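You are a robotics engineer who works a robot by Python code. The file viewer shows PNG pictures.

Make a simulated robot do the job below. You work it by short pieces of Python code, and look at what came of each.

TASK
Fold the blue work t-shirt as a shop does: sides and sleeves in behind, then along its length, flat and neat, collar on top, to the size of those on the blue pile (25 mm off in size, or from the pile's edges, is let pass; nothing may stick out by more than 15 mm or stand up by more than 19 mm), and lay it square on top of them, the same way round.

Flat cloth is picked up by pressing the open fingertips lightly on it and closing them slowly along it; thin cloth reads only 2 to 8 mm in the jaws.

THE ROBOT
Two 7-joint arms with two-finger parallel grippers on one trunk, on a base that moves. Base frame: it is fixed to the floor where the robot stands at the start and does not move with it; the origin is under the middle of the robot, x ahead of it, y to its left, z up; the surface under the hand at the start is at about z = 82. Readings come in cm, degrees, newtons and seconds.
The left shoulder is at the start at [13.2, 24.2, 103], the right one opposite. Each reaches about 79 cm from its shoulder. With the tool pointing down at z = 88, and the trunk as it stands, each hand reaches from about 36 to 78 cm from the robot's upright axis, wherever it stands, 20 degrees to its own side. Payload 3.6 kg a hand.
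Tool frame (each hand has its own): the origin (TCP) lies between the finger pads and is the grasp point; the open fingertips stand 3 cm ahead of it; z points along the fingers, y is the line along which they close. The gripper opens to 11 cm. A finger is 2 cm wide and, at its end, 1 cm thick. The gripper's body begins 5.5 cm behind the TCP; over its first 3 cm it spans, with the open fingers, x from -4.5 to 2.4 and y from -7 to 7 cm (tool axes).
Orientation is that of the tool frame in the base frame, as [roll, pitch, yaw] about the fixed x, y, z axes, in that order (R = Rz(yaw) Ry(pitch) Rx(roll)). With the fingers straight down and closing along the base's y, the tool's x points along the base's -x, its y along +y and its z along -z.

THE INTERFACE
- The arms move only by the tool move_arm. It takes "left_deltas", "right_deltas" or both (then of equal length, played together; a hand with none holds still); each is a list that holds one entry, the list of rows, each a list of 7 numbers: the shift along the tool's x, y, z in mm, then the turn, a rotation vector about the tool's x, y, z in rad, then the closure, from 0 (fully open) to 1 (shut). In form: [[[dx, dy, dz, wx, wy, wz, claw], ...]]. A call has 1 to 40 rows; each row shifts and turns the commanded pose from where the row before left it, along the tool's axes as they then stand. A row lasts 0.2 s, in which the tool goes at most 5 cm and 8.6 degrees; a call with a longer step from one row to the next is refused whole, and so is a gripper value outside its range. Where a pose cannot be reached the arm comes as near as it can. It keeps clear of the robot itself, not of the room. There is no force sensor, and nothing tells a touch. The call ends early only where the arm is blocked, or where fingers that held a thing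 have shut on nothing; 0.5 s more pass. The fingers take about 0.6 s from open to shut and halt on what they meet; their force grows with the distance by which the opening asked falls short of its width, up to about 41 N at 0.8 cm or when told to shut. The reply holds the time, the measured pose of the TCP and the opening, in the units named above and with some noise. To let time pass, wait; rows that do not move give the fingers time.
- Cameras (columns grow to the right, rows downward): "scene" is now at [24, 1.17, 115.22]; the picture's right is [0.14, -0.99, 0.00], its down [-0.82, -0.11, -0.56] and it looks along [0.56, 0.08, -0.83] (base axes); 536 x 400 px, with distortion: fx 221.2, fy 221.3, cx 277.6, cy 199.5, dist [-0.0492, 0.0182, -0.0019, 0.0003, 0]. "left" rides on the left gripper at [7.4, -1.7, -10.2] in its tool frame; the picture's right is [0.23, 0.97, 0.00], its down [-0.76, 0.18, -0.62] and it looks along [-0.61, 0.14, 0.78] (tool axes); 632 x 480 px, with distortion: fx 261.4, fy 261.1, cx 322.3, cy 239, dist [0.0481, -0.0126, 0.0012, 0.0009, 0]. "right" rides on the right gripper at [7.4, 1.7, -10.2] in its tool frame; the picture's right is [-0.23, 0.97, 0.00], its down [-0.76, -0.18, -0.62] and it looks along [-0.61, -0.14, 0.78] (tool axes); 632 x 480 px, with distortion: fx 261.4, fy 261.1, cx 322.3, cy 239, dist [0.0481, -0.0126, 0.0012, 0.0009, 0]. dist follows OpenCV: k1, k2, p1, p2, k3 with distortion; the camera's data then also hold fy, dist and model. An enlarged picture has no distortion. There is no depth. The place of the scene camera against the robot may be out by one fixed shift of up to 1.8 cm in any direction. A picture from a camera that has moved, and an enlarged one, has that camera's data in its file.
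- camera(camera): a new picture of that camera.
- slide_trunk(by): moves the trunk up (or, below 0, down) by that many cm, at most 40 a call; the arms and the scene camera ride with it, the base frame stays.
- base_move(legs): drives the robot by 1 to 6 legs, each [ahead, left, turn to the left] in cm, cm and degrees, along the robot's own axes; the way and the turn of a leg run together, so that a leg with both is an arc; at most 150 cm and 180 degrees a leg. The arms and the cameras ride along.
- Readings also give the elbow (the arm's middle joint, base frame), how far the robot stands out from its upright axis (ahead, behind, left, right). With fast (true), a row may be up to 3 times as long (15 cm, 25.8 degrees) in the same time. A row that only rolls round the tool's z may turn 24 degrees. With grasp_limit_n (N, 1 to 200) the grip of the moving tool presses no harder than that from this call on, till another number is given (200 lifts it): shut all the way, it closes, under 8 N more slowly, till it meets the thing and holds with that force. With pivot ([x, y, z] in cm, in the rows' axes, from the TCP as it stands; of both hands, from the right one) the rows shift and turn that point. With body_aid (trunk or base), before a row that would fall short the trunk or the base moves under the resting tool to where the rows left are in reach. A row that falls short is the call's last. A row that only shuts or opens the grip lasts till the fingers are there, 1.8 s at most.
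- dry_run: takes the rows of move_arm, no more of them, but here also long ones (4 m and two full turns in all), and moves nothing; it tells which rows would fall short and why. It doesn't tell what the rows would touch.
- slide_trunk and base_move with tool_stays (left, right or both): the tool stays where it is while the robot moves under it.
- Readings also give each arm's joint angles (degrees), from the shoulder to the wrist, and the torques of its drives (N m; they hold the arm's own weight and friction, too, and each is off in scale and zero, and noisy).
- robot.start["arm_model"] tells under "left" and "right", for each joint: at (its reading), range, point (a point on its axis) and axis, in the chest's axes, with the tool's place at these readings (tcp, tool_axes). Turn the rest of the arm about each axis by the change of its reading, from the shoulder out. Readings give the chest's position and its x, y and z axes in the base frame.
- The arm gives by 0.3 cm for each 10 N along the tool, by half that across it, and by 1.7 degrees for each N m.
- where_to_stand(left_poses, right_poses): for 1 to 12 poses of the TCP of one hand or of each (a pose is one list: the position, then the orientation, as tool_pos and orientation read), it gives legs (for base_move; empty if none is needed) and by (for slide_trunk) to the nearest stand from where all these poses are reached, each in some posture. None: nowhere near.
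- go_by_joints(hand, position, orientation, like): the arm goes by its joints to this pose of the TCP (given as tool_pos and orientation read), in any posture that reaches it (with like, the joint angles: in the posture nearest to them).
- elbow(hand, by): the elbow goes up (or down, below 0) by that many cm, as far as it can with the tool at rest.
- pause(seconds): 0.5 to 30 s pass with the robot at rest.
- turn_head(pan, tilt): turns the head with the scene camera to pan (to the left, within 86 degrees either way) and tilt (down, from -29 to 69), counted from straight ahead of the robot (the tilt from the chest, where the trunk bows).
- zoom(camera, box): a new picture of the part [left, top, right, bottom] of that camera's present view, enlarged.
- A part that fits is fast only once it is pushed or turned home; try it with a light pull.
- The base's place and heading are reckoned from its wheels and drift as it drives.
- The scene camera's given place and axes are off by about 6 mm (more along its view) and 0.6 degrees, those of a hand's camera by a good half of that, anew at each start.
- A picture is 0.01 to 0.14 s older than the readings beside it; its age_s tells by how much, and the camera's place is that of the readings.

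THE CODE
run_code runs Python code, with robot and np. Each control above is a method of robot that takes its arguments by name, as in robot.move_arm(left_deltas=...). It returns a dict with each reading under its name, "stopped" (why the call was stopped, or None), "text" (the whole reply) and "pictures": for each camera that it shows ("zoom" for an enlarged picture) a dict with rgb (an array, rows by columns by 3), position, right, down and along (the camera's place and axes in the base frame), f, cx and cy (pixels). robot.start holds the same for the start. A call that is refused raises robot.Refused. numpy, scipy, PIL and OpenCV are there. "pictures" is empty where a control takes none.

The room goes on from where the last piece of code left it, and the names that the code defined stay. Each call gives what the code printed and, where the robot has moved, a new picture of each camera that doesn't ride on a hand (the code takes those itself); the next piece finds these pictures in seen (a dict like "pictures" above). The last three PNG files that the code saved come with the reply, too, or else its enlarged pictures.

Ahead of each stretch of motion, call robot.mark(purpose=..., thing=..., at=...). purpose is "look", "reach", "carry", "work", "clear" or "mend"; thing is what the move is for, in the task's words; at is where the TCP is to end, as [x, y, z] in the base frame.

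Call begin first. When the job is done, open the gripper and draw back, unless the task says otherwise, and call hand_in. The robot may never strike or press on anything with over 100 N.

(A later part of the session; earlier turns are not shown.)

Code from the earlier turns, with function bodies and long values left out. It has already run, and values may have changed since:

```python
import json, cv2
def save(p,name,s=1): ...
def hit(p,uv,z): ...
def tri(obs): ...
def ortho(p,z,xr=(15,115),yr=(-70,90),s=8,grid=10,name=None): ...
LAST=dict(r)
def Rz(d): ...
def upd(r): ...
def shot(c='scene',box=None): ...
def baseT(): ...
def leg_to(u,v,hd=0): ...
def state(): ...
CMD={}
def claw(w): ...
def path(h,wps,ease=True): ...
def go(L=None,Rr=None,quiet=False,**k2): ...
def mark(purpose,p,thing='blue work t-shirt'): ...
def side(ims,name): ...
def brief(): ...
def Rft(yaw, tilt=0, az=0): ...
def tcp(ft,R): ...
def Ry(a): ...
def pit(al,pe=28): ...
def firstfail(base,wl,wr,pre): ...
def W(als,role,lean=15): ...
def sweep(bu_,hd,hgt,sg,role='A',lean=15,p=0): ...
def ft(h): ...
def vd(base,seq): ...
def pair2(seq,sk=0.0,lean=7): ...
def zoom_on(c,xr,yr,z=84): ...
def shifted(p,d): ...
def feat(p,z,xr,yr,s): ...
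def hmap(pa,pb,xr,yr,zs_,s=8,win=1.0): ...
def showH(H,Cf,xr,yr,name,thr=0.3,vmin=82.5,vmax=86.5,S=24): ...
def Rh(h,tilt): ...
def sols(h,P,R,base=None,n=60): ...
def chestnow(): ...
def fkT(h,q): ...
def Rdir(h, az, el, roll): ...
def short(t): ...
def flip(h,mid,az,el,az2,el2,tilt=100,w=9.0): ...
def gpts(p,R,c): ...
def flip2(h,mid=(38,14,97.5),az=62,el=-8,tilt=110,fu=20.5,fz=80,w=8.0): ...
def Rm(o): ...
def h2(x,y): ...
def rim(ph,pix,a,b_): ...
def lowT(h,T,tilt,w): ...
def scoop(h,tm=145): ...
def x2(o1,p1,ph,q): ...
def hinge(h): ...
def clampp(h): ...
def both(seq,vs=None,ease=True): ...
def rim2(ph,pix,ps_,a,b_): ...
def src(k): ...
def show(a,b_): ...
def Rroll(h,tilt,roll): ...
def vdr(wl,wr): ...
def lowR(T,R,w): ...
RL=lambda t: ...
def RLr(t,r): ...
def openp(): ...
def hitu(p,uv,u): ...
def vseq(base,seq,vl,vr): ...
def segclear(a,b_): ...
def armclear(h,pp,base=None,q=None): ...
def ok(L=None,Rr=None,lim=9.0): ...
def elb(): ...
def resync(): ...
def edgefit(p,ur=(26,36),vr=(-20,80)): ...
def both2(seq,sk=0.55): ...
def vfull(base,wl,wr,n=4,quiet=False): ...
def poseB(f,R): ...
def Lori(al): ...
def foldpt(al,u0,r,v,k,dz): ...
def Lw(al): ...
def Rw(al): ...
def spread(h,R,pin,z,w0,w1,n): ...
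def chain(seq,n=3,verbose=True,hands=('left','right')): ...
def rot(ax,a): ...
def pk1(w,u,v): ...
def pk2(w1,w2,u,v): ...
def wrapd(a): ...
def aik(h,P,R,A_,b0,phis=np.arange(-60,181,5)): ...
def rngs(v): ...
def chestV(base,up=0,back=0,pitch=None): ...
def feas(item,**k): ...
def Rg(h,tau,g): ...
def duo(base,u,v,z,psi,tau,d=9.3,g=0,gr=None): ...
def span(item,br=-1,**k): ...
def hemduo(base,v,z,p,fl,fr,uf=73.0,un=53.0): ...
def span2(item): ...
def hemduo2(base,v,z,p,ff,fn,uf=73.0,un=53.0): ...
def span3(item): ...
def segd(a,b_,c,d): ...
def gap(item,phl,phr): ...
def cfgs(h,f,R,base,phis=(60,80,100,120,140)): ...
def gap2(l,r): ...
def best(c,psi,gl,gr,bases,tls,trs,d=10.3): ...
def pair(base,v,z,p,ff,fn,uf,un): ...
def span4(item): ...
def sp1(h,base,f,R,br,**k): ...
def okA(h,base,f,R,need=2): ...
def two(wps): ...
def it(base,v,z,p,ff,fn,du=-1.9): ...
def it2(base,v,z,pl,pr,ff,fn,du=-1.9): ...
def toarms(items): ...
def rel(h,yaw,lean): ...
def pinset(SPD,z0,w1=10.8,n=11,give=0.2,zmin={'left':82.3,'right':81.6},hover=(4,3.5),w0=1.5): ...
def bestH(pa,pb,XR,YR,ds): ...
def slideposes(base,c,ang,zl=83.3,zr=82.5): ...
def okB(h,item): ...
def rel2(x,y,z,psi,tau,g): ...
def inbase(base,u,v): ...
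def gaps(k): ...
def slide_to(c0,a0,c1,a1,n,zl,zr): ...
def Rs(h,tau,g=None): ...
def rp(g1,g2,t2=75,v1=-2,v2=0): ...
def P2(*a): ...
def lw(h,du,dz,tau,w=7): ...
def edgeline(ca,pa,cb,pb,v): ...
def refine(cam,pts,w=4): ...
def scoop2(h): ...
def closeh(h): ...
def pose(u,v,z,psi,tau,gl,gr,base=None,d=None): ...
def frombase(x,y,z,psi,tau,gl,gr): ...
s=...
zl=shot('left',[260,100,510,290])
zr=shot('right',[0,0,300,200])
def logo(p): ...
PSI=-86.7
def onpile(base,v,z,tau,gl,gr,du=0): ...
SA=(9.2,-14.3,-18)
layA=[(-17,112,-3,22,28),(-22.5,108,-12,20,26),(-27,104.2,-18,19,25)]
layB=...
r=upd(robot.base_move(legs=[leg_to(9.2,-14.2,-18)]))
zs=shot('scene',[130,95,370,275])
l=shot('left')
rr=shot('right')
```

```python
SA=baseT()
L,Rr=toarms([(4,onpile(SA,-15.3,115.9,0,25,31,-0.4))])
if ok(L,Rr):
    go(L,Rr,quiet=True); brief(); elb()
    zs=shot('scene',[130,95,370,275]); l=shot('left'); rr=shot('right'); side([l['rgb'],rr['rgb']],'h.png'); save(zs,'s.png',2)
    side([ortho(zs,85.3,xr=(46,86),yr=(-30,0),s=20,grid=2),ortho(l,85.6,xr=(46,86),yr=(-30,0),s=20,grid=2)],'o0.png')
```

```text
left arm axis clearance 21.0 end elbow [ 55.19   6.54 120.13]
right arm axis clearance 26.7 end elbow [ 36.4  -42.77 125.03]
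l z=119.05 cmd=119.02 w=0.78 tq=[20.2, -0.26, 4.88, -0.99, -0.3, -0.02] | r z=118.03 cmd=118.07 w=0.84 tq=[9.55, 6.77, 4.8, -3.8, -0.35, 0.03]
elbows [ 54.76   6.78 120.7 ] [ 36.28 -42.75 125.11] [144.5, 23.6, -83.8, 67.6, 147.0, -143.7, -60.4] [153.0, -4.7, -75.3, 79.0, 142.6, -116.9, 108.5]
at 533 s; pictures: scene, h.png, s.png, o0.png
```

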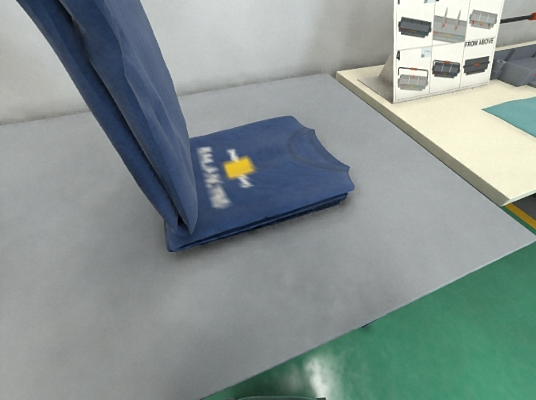

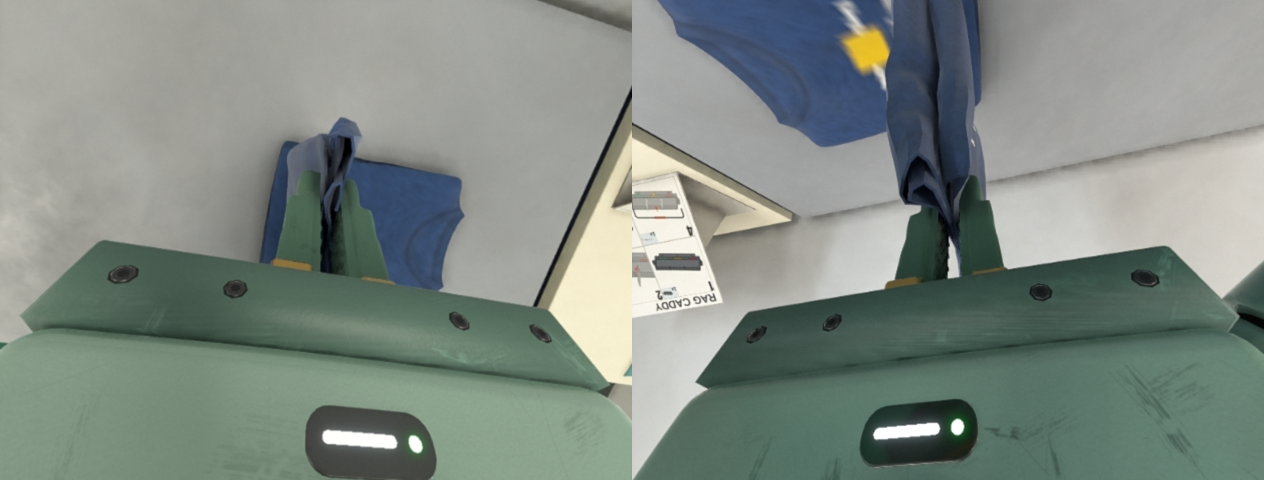

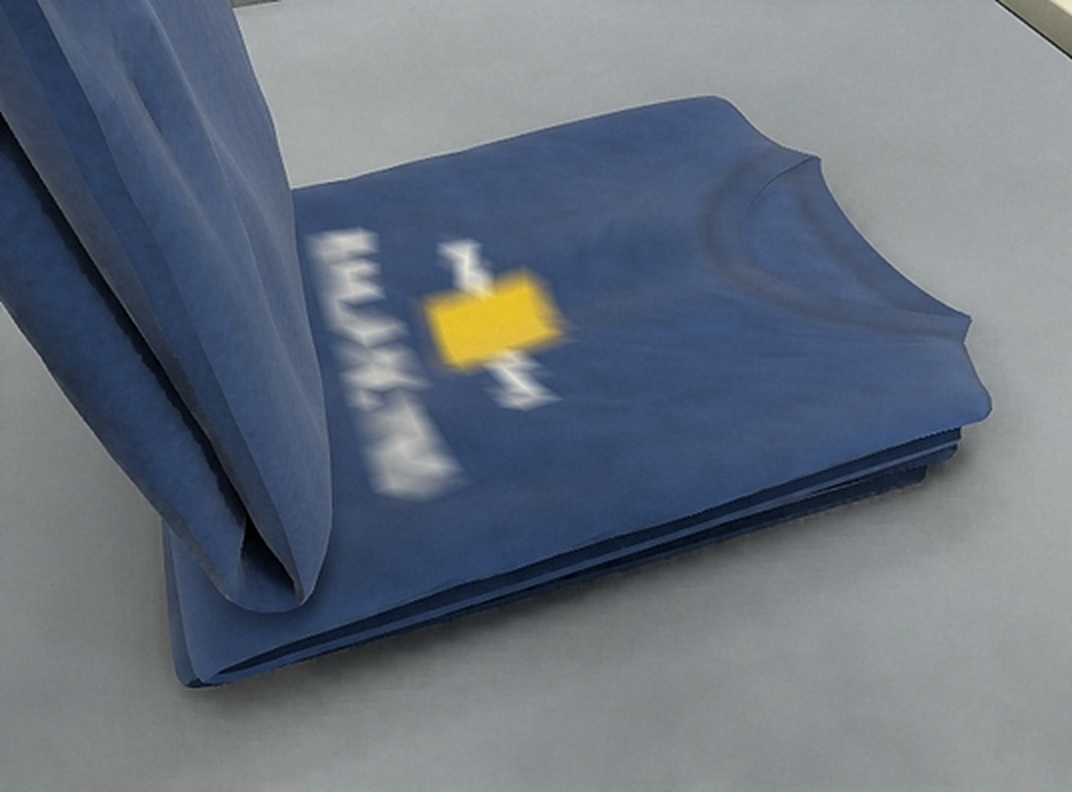

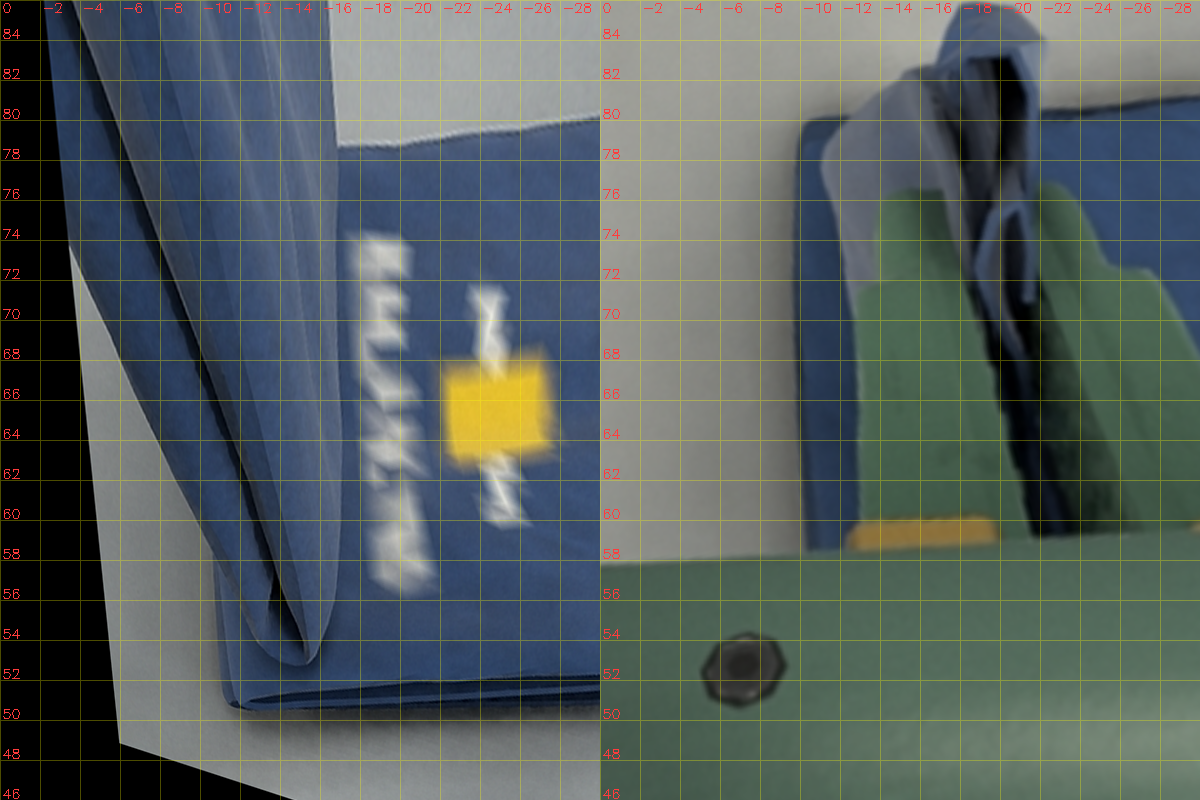

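```python
L,Rr=toarms([(5,onpile(SA,-12.4,115.7,0,25,31,-0.4)),(3,onpile(SA,-12.9,114.7,0,24,30,-0.4)),(4,onpile(SA,-17.5,112,-4,22,28,-0.4)),(4,onpile(SA,-22.5,108,-12,20,26,-0.3)),(4,onpile(SA,-26.5,104.2,-17,19,25,-0.3))])
if ok(L,Rr):
    go(L,Rr,quiet=True); brief(); elb()
    zs=shot('scene',[120,75,380,275]); l=shot('left'); rr=shot('right'); side([l['rgb'],rr['rgb']],'h.png'); save(zs,'s.png',2)
    side([ortho(zs,85.8,xr=(46,86),yr=(-30,0),s=20,grid=2),ortho(l,85.8,xr=(46,86),yr=(-30,0),s=20,grid=2)],'o0.png')
```

```text
left arm axis clearance 20.9 end elbow [ 54.2   -9.09 115.44]
right arm axis clearance 25.7 end elbow [ 38.03 -58.91 113.  ]
l z=107.28 cmd=107.31 w=0.78 tq=[23.57, 3.19, 3.4, -1.13, -0.32, -0.15] | r z=106.44 cmd=106.40 w=0.82 tq=[12.74, 1.42, 6.0, -2.23, -0.24, 0.44]
elbows [ 54.06  -8.84 116.  ] [ 37.91 -58.98 113.19] [133.7, -4.4, -94.8, 40.0, 142.6, -144.0, -66.8] [126.6, 22.9, -71.6, 109.0, 127.8, -100.8, 104.7]
at 539 s; pictures: scene, h.png, s.png, o0.png
```

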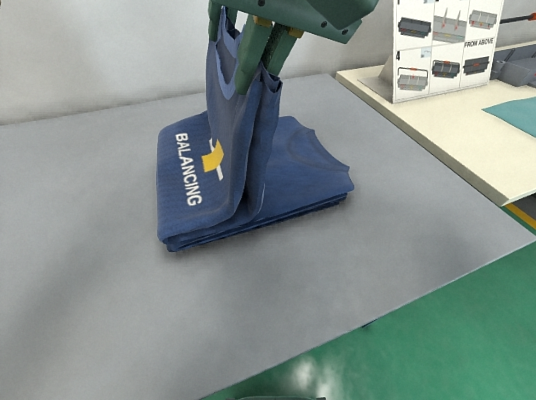

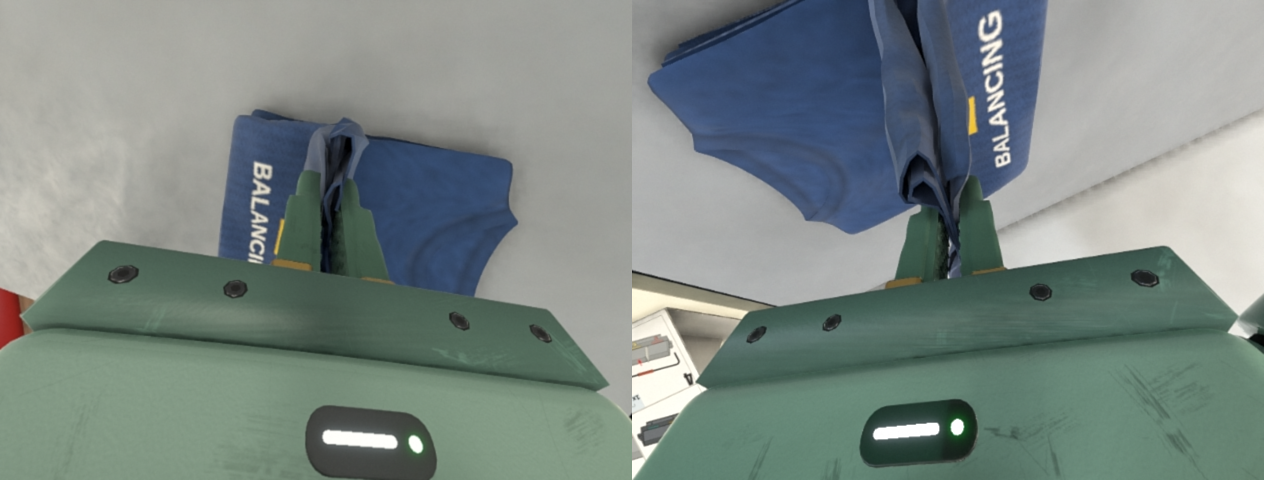

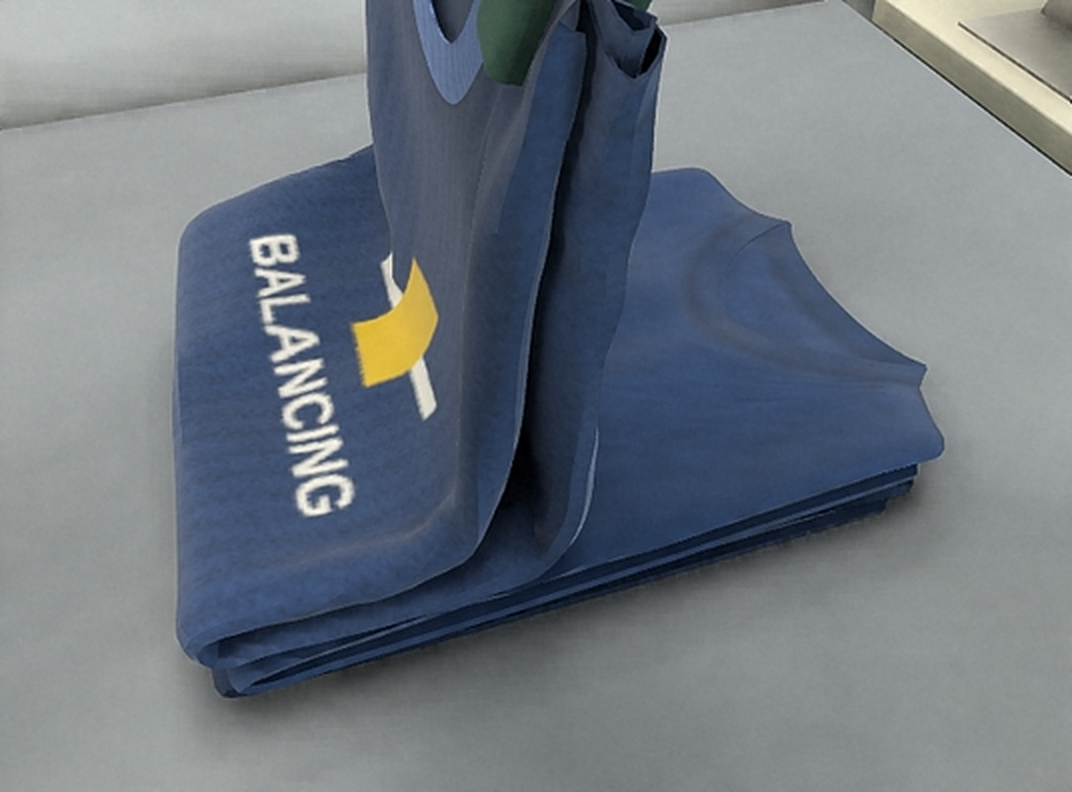

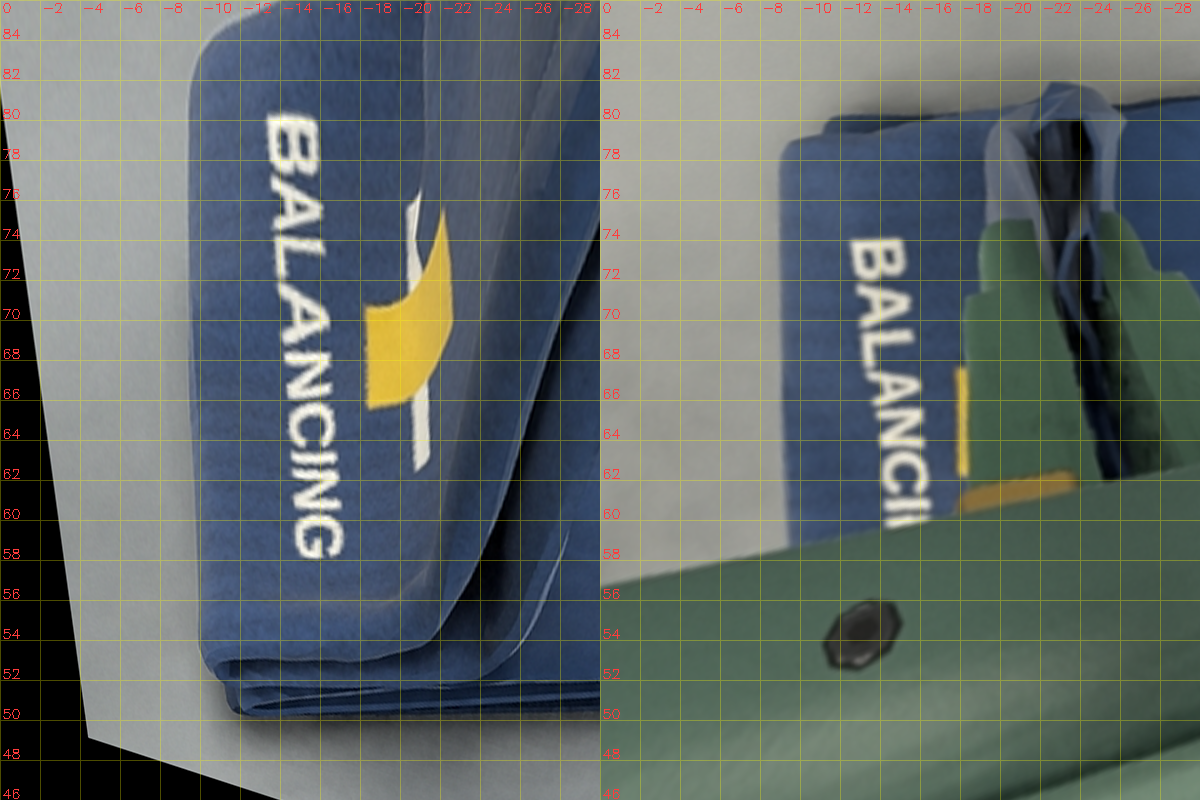

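```python
SB=(11.3,-36,-20)
r=upd(robot.base_move(legs=[leg_to(*SB)],tool_stays='both')); resync(); print(r['stopped'],baseT(),ft('left'),ft('right')); brief(); elb()
upd(robot.turn_head(pan=34,tilt=46))
s=shot(); l=shot('left'); rr=shot('right'); side([l['rgb'],rr['rgb']],'h.png'); save(s,'s.png',2)
side([ortho(p,85.2,xr=(46,86),yr=(-50,-4),s=10,grid=2) for p in (s,l,rr)],'o0.png')
```

```text
None (np.float64(11.887773055551227), np.float64(-35.988668380195875), np.float64(-19.999999999999993)) [ 75.78 -26.   104.62] [ 56.74 -27.16 103.85]
l z=107.33 cmd=107.33 w=0.78 tq=[18.63, -3.33, 5.95, -1.73, -0.3, -0.15] | r z=106.45 cmd=106.45 w=0.82 tq=[10.14, 6.32, 6.08, -2.0, -0.32, 0.34]
elbows [ 57.74  -6.81 117.39] [ 43.58 -61.58 117.28] [145.5, 43.0, -101.9, 94.8, 150.9, -144.5, -57.8] [136.2, -15.7, -74.4, 85.3, 122.0, -95.8, 116.7]
at 546 s; pictures: scene, h.png, s.png, o0.png
```

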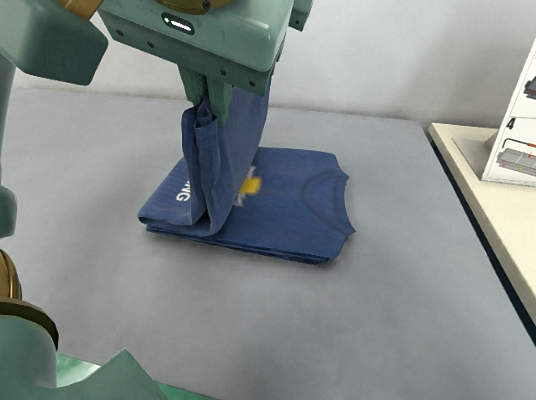

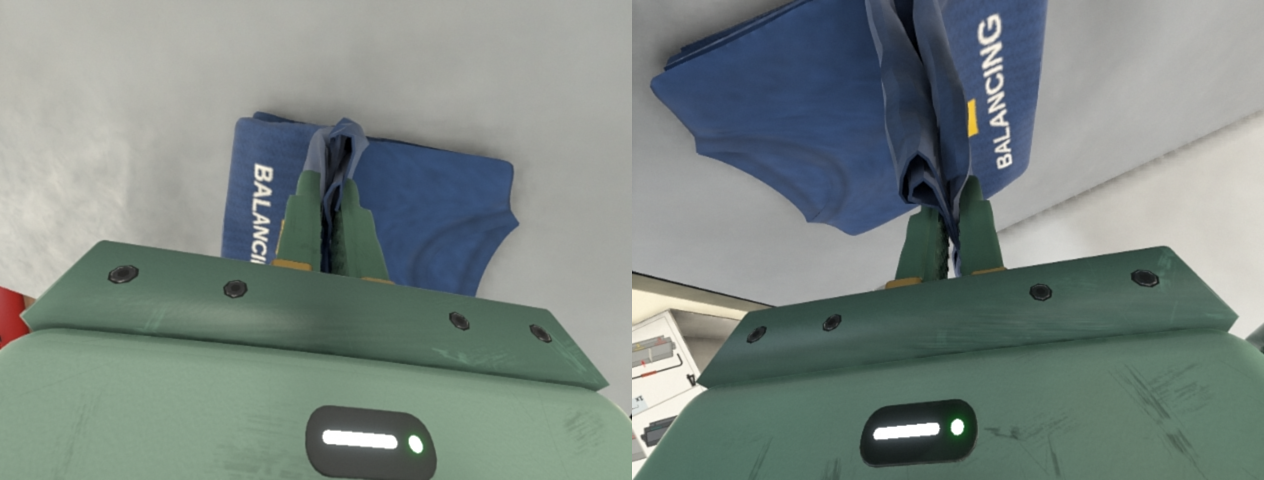

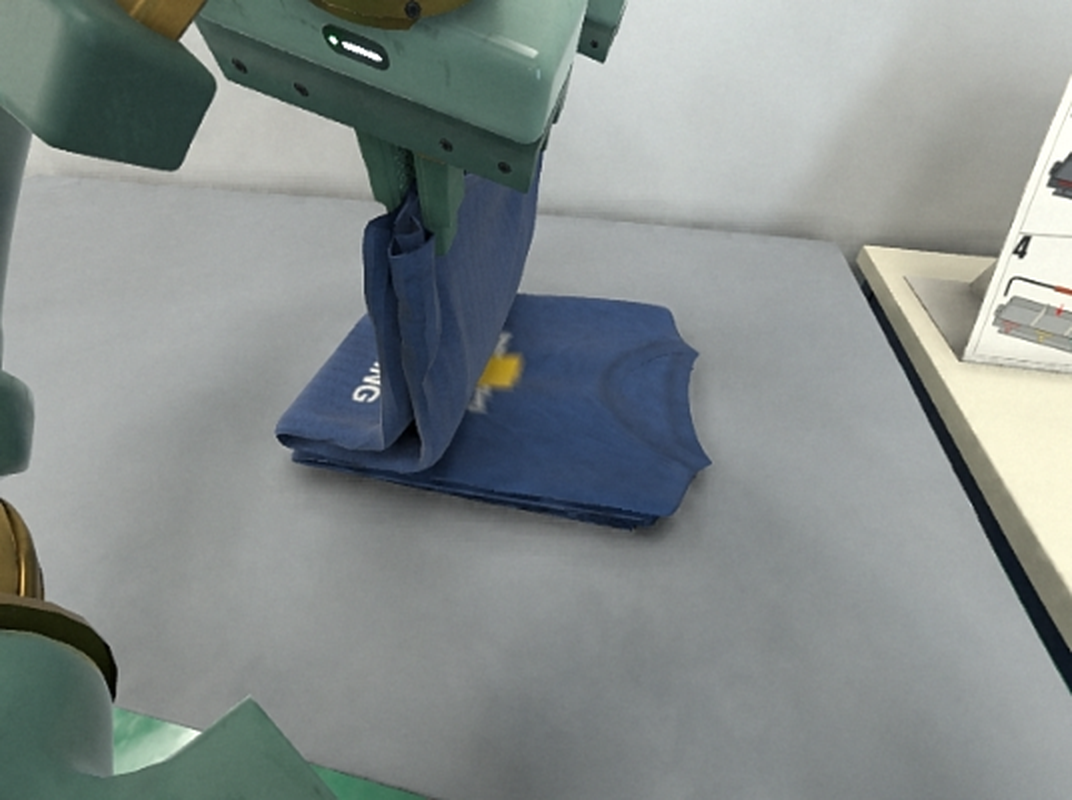

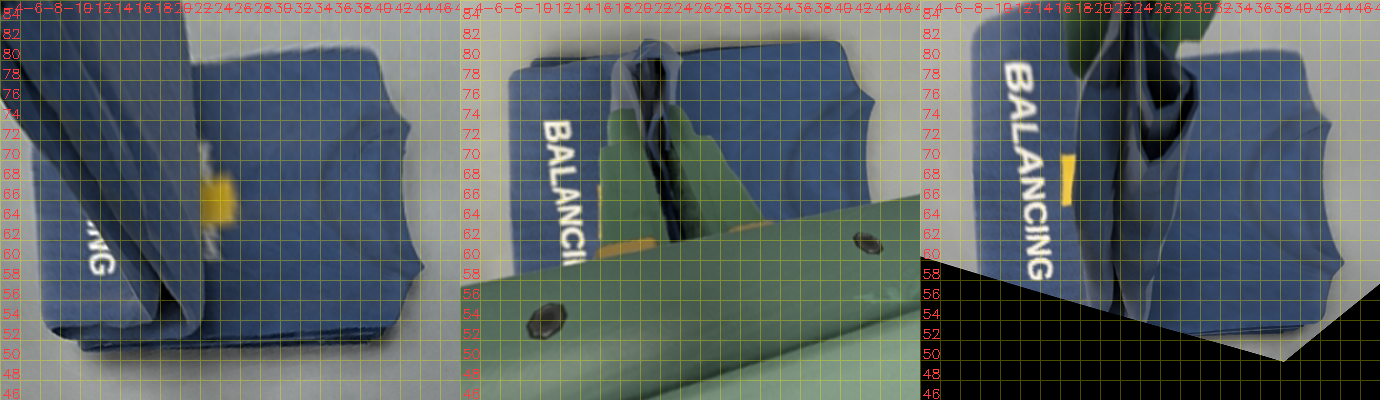

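```python
state()
SB=baseT()
L,Rr=toarms([(4,onpile(SB,-31.3,100,-26,17,24,0.2)),(4,onpile(SB,-36.2,94.2,-36,15,22,0.4)),(4,onpile(SB,-39.3,89.3,-44,14,21,0.6)),(3,onpile(SB,-40.2,87.2,-47,13,20,0.6))])
G_=np.vstack([gpts(*a) for a in L[-1:]+Rr[-1:]]); print('lowest',np.sort(G_[:,2])[:4], G_[G_[:,2].argmin()])
mark('carry',(L[-1][0]+Rr[-1][0])/2,'folded blue work t-shirt')
if ok(L,Rr):
    go(L,Rr,quiet=True); brief(); elb()
    s=shot(); l=shot('left'); rr=shot('right'); side([l['rgb'],rr['rgb']],'h.png'); zs=shot('scene',[120,110,390,300]); save(zs,'s.png',2)
    side([ortho(p,86,xr=(46,86),yr=(-50,-4),s=10,grid=2) for p in (s,l,rr)],'o0.png')
```

```text
left [ 74.88 -26.92 107.31] z [ 0.31  0.29 -0.9 ] x [ 0.95 -0.05  0.31] w 0.78 q [145.5, 43.0, -101.9, 94.8, 150.9, -144.5, -57.8] tq [18.8, -3.75, 5.92, -1.74]
right [ 55.54 -28.06 106.43] z [ 0.41  0.29 -0.87] x [-0.91  0.07 -0.4 ] w 0.82 q [136.2, -15.7, -74.4, 85.3, 122.0, -95.8, 116.7] tq [10.37, 5.72, 6.3, -2.11]
base [ 11.89 -35.98 -20.  ] chest [ 22.33 -40.08 103.51] [0.7756, -0.5469, -0.3151] trunk [-14.9, 61.5] stopped None t 545.5
lowest [85.84 86.3  86.57 86.57] [ 57.46 -41.24  85.84]
left arm axis clearance 16.2 end elbow [ 60.42 -30.5  108.61]
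right arm axis clearance 11.8 end elbow [ 39.67 -81.63  93.83]
l z=89.54 cmd=89.59 w=0.8 tq=[24.42, 2.09, 3.92, -1.88, -0.22, -0.08] | r z=88.83 cmd=88.72 w=0.86 tq=[12.13, 0.09, 5.55, 1.52, 0.05, 0.31]
elbows [ 60.01 -31.06 109.58] [ 39.71 -81.82  94.2 ] [123.8, -0.8, -124.7, 56.2, 151.4, -144.2, -59.8] [90.1, 22.1, -74.4, 116.7, 91.8, -64.3, 94.3]
at 549 s; pictures: scene, h.png, s.png, o0.png
```

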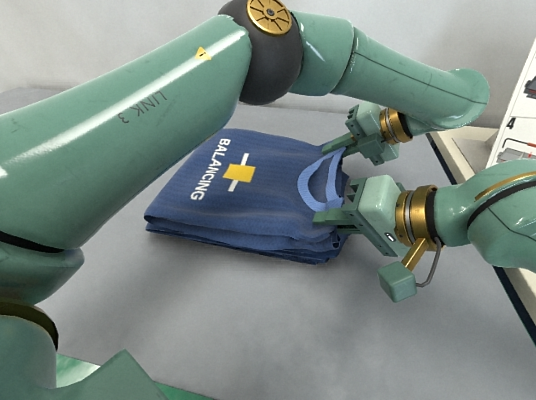

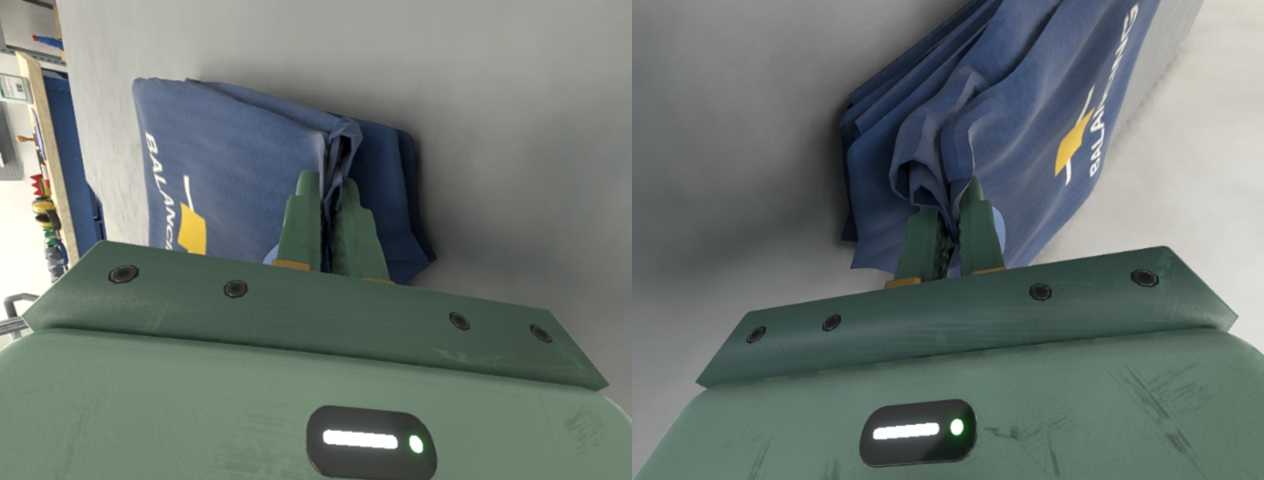

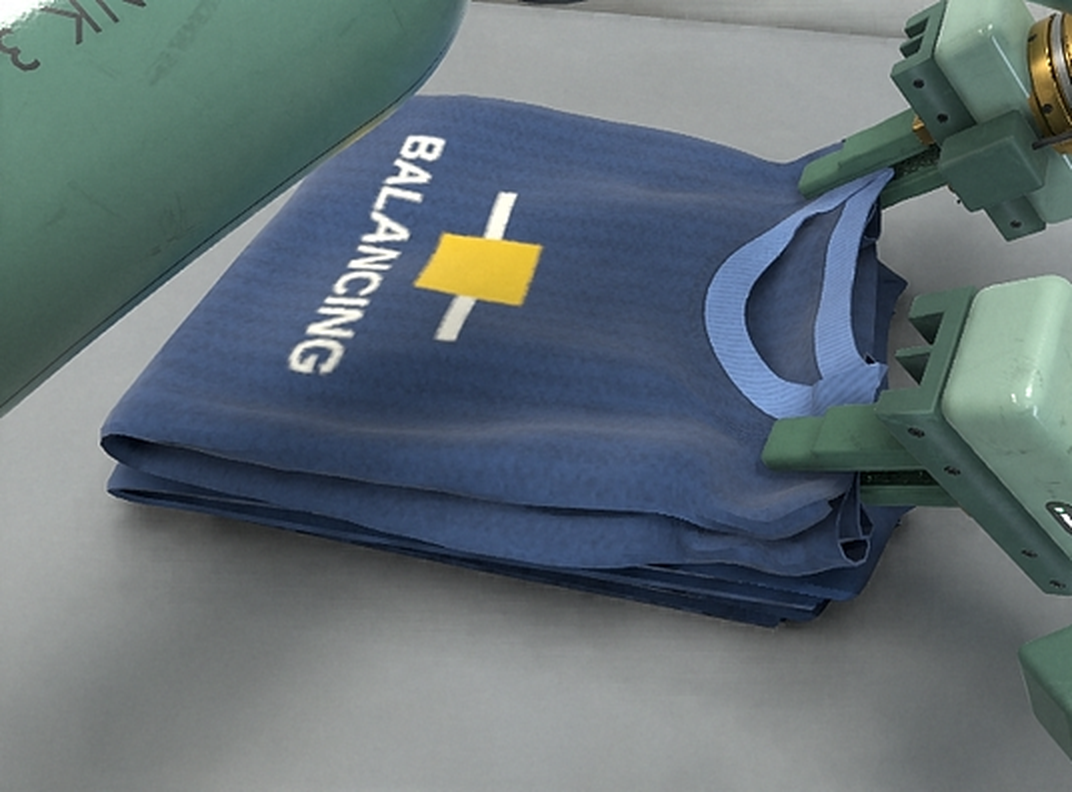

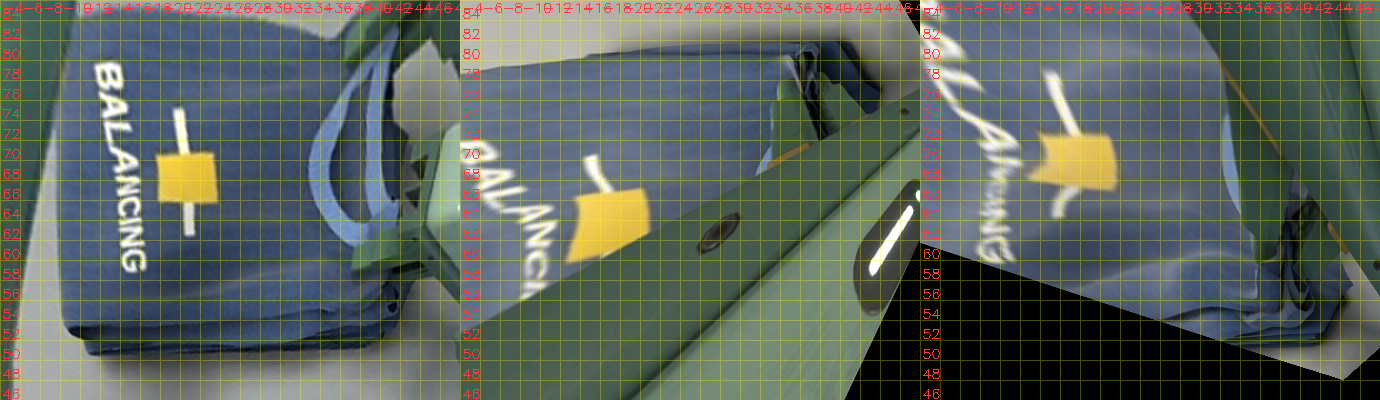

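```python
mark('clear',[66,-50,96],'folded blue work t-shirt')
r=upd(robot.elbow(hand='right',by=14)); print(r['stopped']); elb()
def rel2h(h,k1,k2):
    p,R,c=CMD[h]; f=ft(h); y=R[:,1]*np.sign(R[2,1]); w0=LAST[h+'_gripper_width']; f1=f+y*(2.8-w0)/2
    i=1 if h=='left' else 2; dirv=Rz(PSI+90)@np.array([0,-1,0.])
    return path(h,[(3,tcp(f1,R),R,claw(2.8)),(7,tcp(f1+dirv*6.6+[0,0,0.2],k1[i][1]),k1[i][1],None),(6,tcp(*k2[i]),k2[i][1],claw(2.0))])
k1=onpile(SB,-46.5,87.5,-42,13,20,0.6); k2=onpile(SB,-48.5,95,-15,10,14,0.6)
L=rel2h('left',k1,k2); Rr=rel2h('right',k1,k2)
G_=np.vstack([gpts(*a) for a in L+Rr]); print('lowest',G_[G_[:,2].argmin()])
if ok(L,Rr,lim=12):
    go(L,Rr,quiet=True); brief(); elb()
    s=shot(); l=shot('left'); rr=shot('right'); side([l['rgb'],rr['rgb']],'h.png'); zs=shot('scene',[120,110,390,300]); save(zs,'s.png',2)
    side([ortho(p,86.5,xr=(46,86),yr=(-50,-4),s=10,grid=2) for p in (s,l,rr)],'o0.png')
```

```text
None
elbows [ 59.93 -31.1  109.62] [ 40.41 -82.16 108.  ] [123.5, -0.9, -124.6, 55.9, 151.1, -144.1, -59.9] [119.3, 22.2, -105.4, 116.5, 91.8, -29.8, 92.8]
lowest [ 57.48 -41.53  85.52]
left arm axis clearance 16.4 end elbow [ 59.53 -29.2  113.5 ]
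right arm axis clearance 15.8 end elbow [ 37.84 -78.53 119.36]
l z=98.16 cmd=98.25 w=2.1 tq=[24.56, 2.37, 4.33, -1.41, -0.13, 0.05] | r z=97.37 cmd=97.41 w=2.16 tq=[12.8, 2.03, 5.78, -2.82, 0.01, 0.34]
elbows [ 59.68 -29.08 113.2 ] [ 37.82 -78.72 119.2 ] [129.3, 3.1, -104.8, 49.4, 146.0, -130.2, -68.9] [142.2, 17.9, -104.6, 105.8, 134.8, -69.2, 80.3]
at 555 s; pictures: scene, h.png, s.png, o0.png
```

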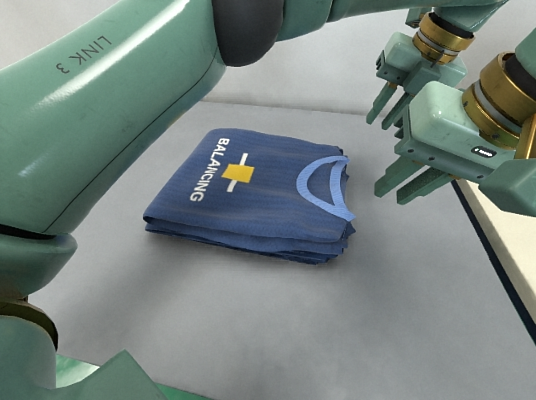

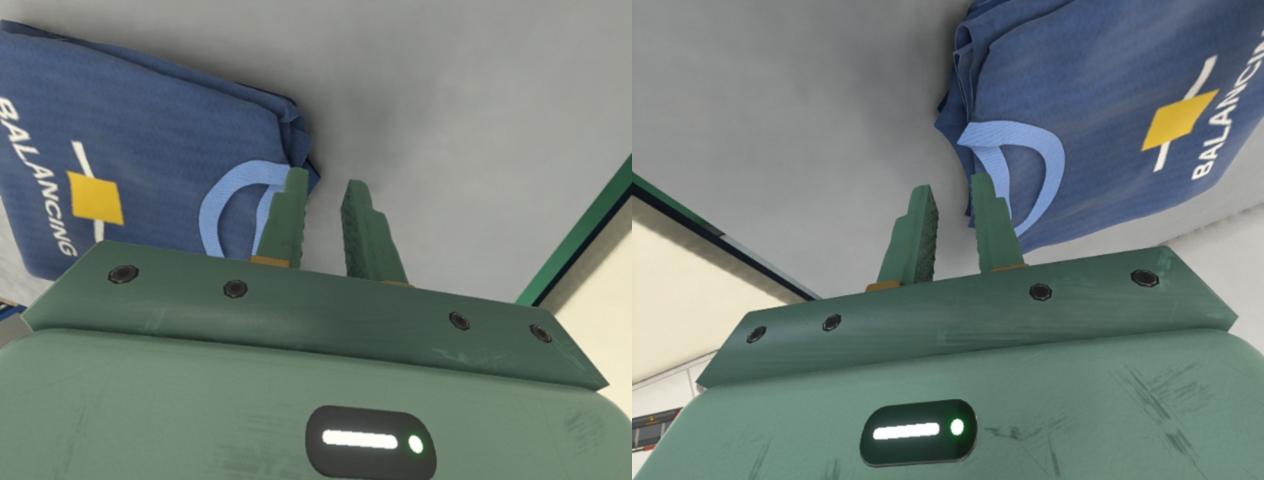

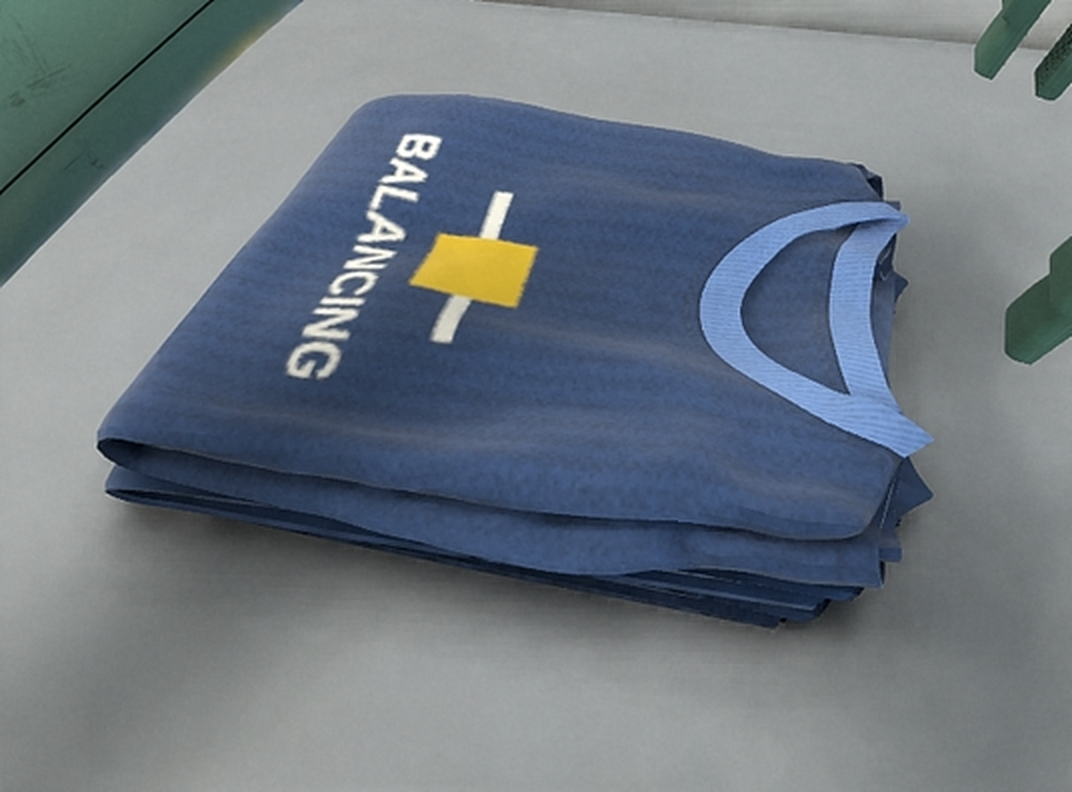

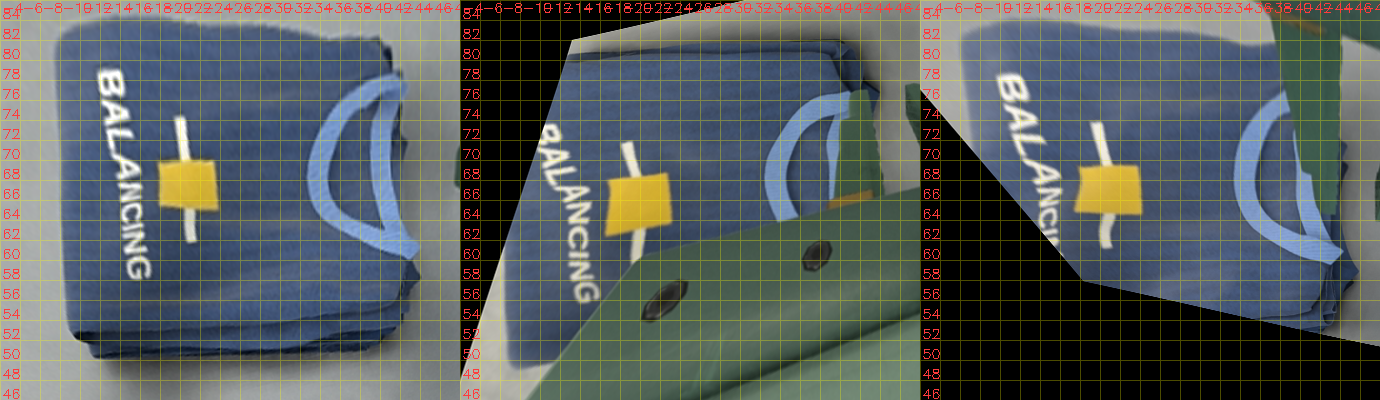

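```python
XR,YR=(48,85),(-49,-7)
zs=zoom_on('scene',XR,YR,87); zl=shot('left',[0,0,340,290]); zr=shot('right',[290,0,632,260])
print('logo s-l',tri([(zs,logo(zs)),(zl,logo(zl))])); print('logo s-r',tri([(zs,logo(zs)),(zr,logo(zr))])); print('logo l-r',tri([(zl,logo(zl)),(zr,logo(zr))]))
ZS=np.arange(84,90.6,0.1)
def align(pa,pb):
    X,_=tri([(pa,logo(pa)),(pb,logo(pb))]); A=hit(pa,logo(pa),X[2]); B=hit(pb,logo(pb),X[2]); return A-B
d1=align(zs,zl); d2=align(zs,zr); print(d1,d2)
H1,C1=hmap(zs,shifted(zl,d1),XR,YR,ZS)
def showH2(H,Cf,name,ref=85.2,thr=0.3):
    showH(H-ref+82,Cf,XR,YR,name,thr=thr,vmin=82.5,vmax=86.5)
showH2(H1,C1,'hm.png'); save(zl,'l.png',2); save(zr,'r.png',2)
```

```text
logo s-l (array([ 66.49, -23.3 ,  87.37]), [array([-1.4, -1.6]), array([4.3, 0.8])])
logo s-r (array([ 66.7 , -23.29,  86.79]), [array([-0. ,  1.4]), array([1. , 2.2])])
logo l-r (array([ 66.48, -23.22,  87.08]), [array([ 7.3, -0.7]), array([8.3, 0.5])])
[-0.16 -0.56  0.  ] [0.41 0.25 0.  ]
at 555 s; pictures: hm.png, l.png, r.png
```

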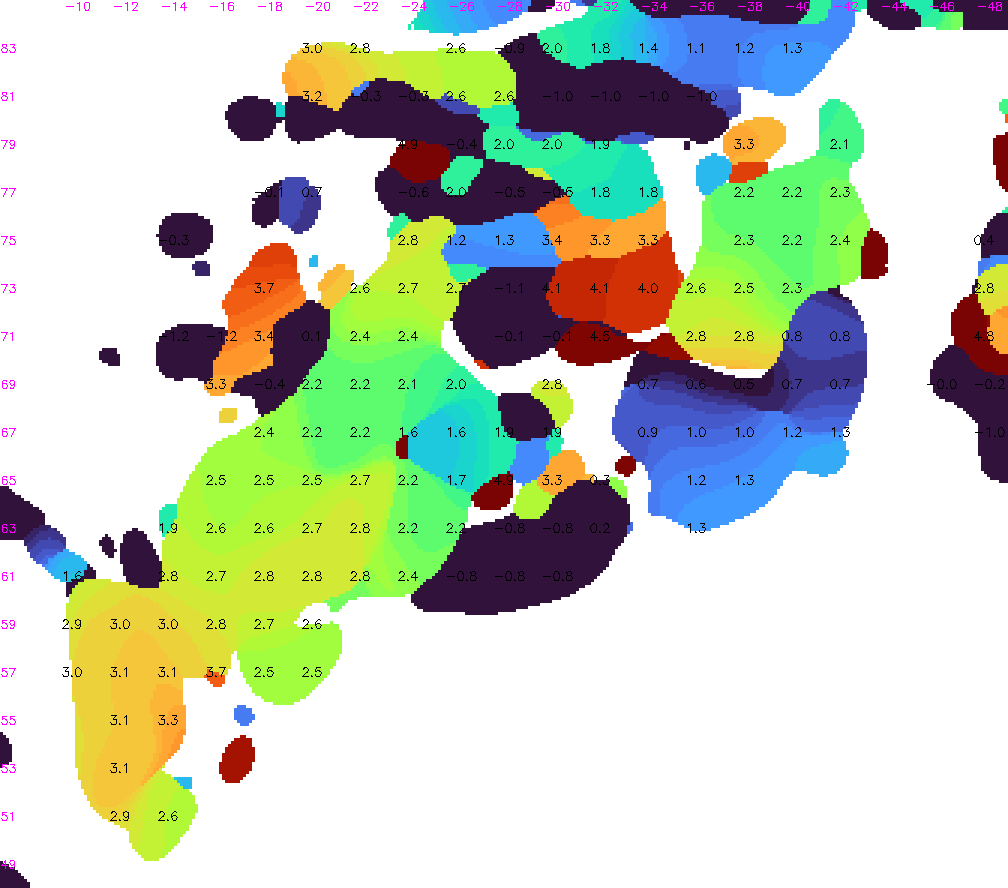

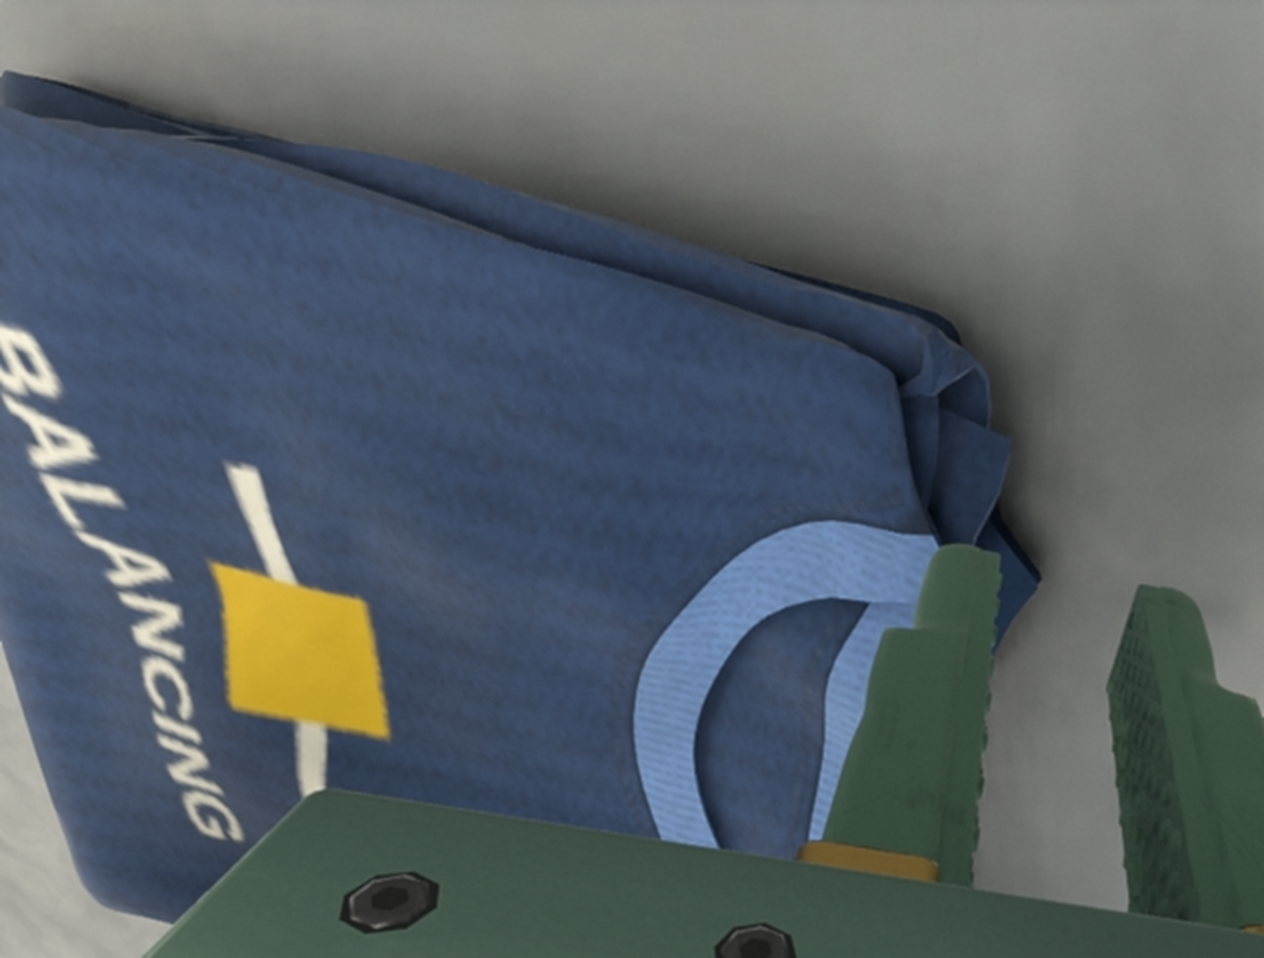

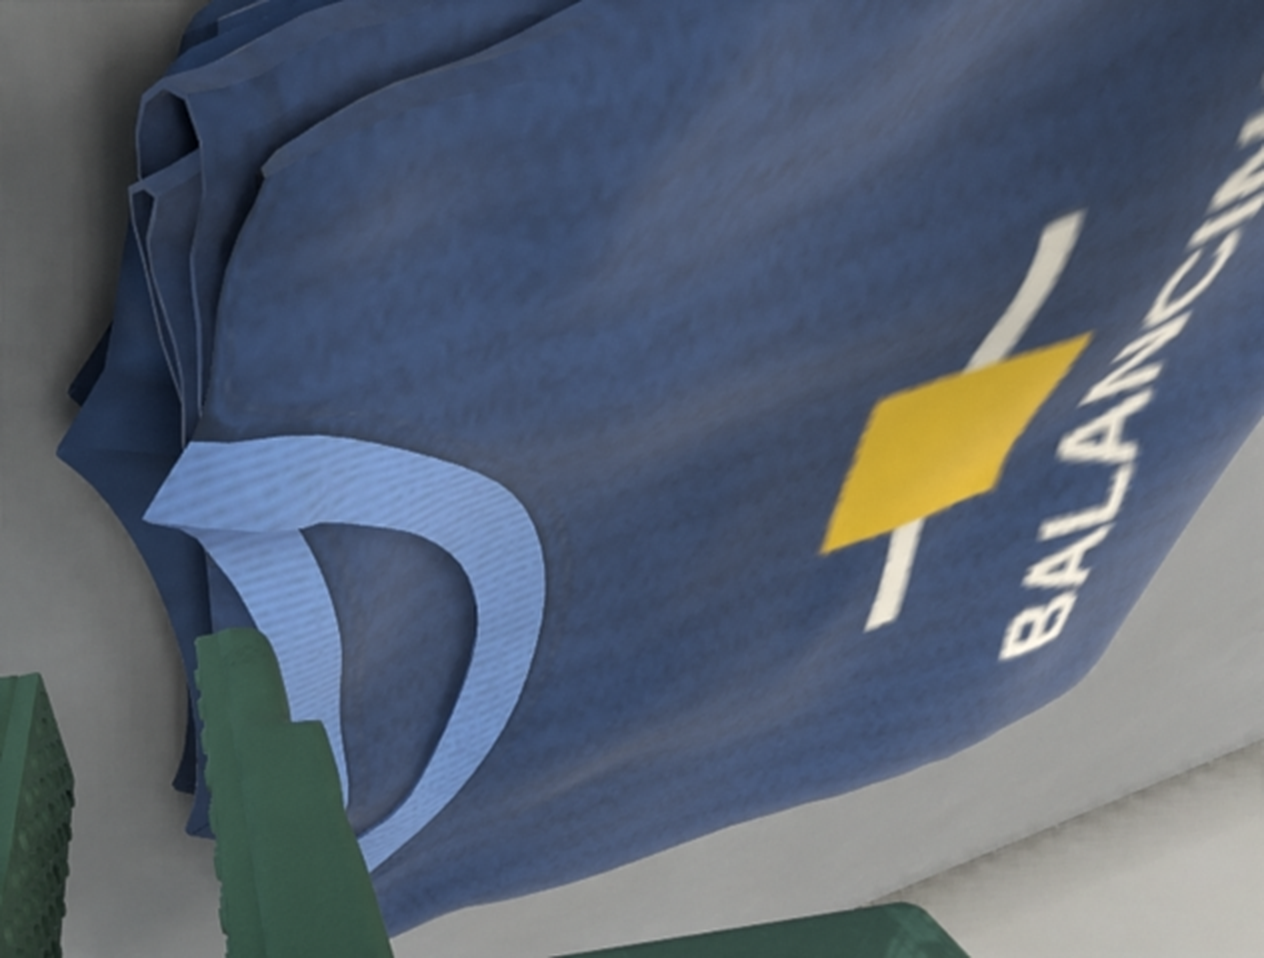

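```python
mark('reach',[76,-12,92],'fold end of the blue work t-shirt')
r=upd(robot.base_move(legs=[leg_to(8,-27,3.5)])); resync(); print(r['stopped'],baseT(),ft('left'),ft('right')); elb()
upd(robot.turn_head(pan=0,tilt=48))
RL=Rft(273.5); RR_=Rft(93.5)
L=path('left',[(14,[72,-9,99],RL,claw(4.5))]); Rr=path('right',[(14,[64,-45,99],RR_,claw(4.5))])
hg=min(np.linalg.norm(gpts(*a)[:,None]-gpts(*b)[None],axis=-1).min() for a,b in zip(L,Rr)); print('hand gap',hg)
if ok(L,Rr,lim=12) and hg>3:
    go(L,Rr,quiet=True); elb()
    s=shot(); zs=zoom_on('scene',XR,YR,87); l=shot('left'); rr=shot('right'); side([l['rgb'],rr['rgb']],'h.png'); save(zs,'s.png',2)
    side([ortho(p,87,xr=(46,86),yr=(-50,-4),s=10,grid=2) for p in (zs,l,rr)],'o0.png')
```

```text
None (np.float64(7.978092023873564), np.float64(-27.34393621369471), np.float64(3.600000000000003)) [ 73.23 -11.44  95.36] [ 56.22 -20.13  94.54]
elbows [ 48.87  -1.24 113.3 ] [ 48.66 -55.53 119.19] [129.4, 3.5, -104.6, 50.1, 145.8, -129.7, -68.9] [142.4, 17.6, -104.7, 105.8, 134.8, -69.4, 80.5]
hand gap 11.088702000465208
left arm axis clearance 23.4 end elbow [ 46.74   5.   116.14]
right arm axis clearance 22.3 end elbow [ 46.5  -67.61 113.47]
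elbows [ 47.15   5.76 114.69] [ 46.61 -67.7  113.2 ] [133.2, 16.6, -107.2, 58.7, 153.7, -115.5, -12.1] [134.1, 41.8, -97.3, 96.1, 151.3, -120.9, 6.3]
at 561 s; pictures: scene, h.png, s.png, o0.png
```

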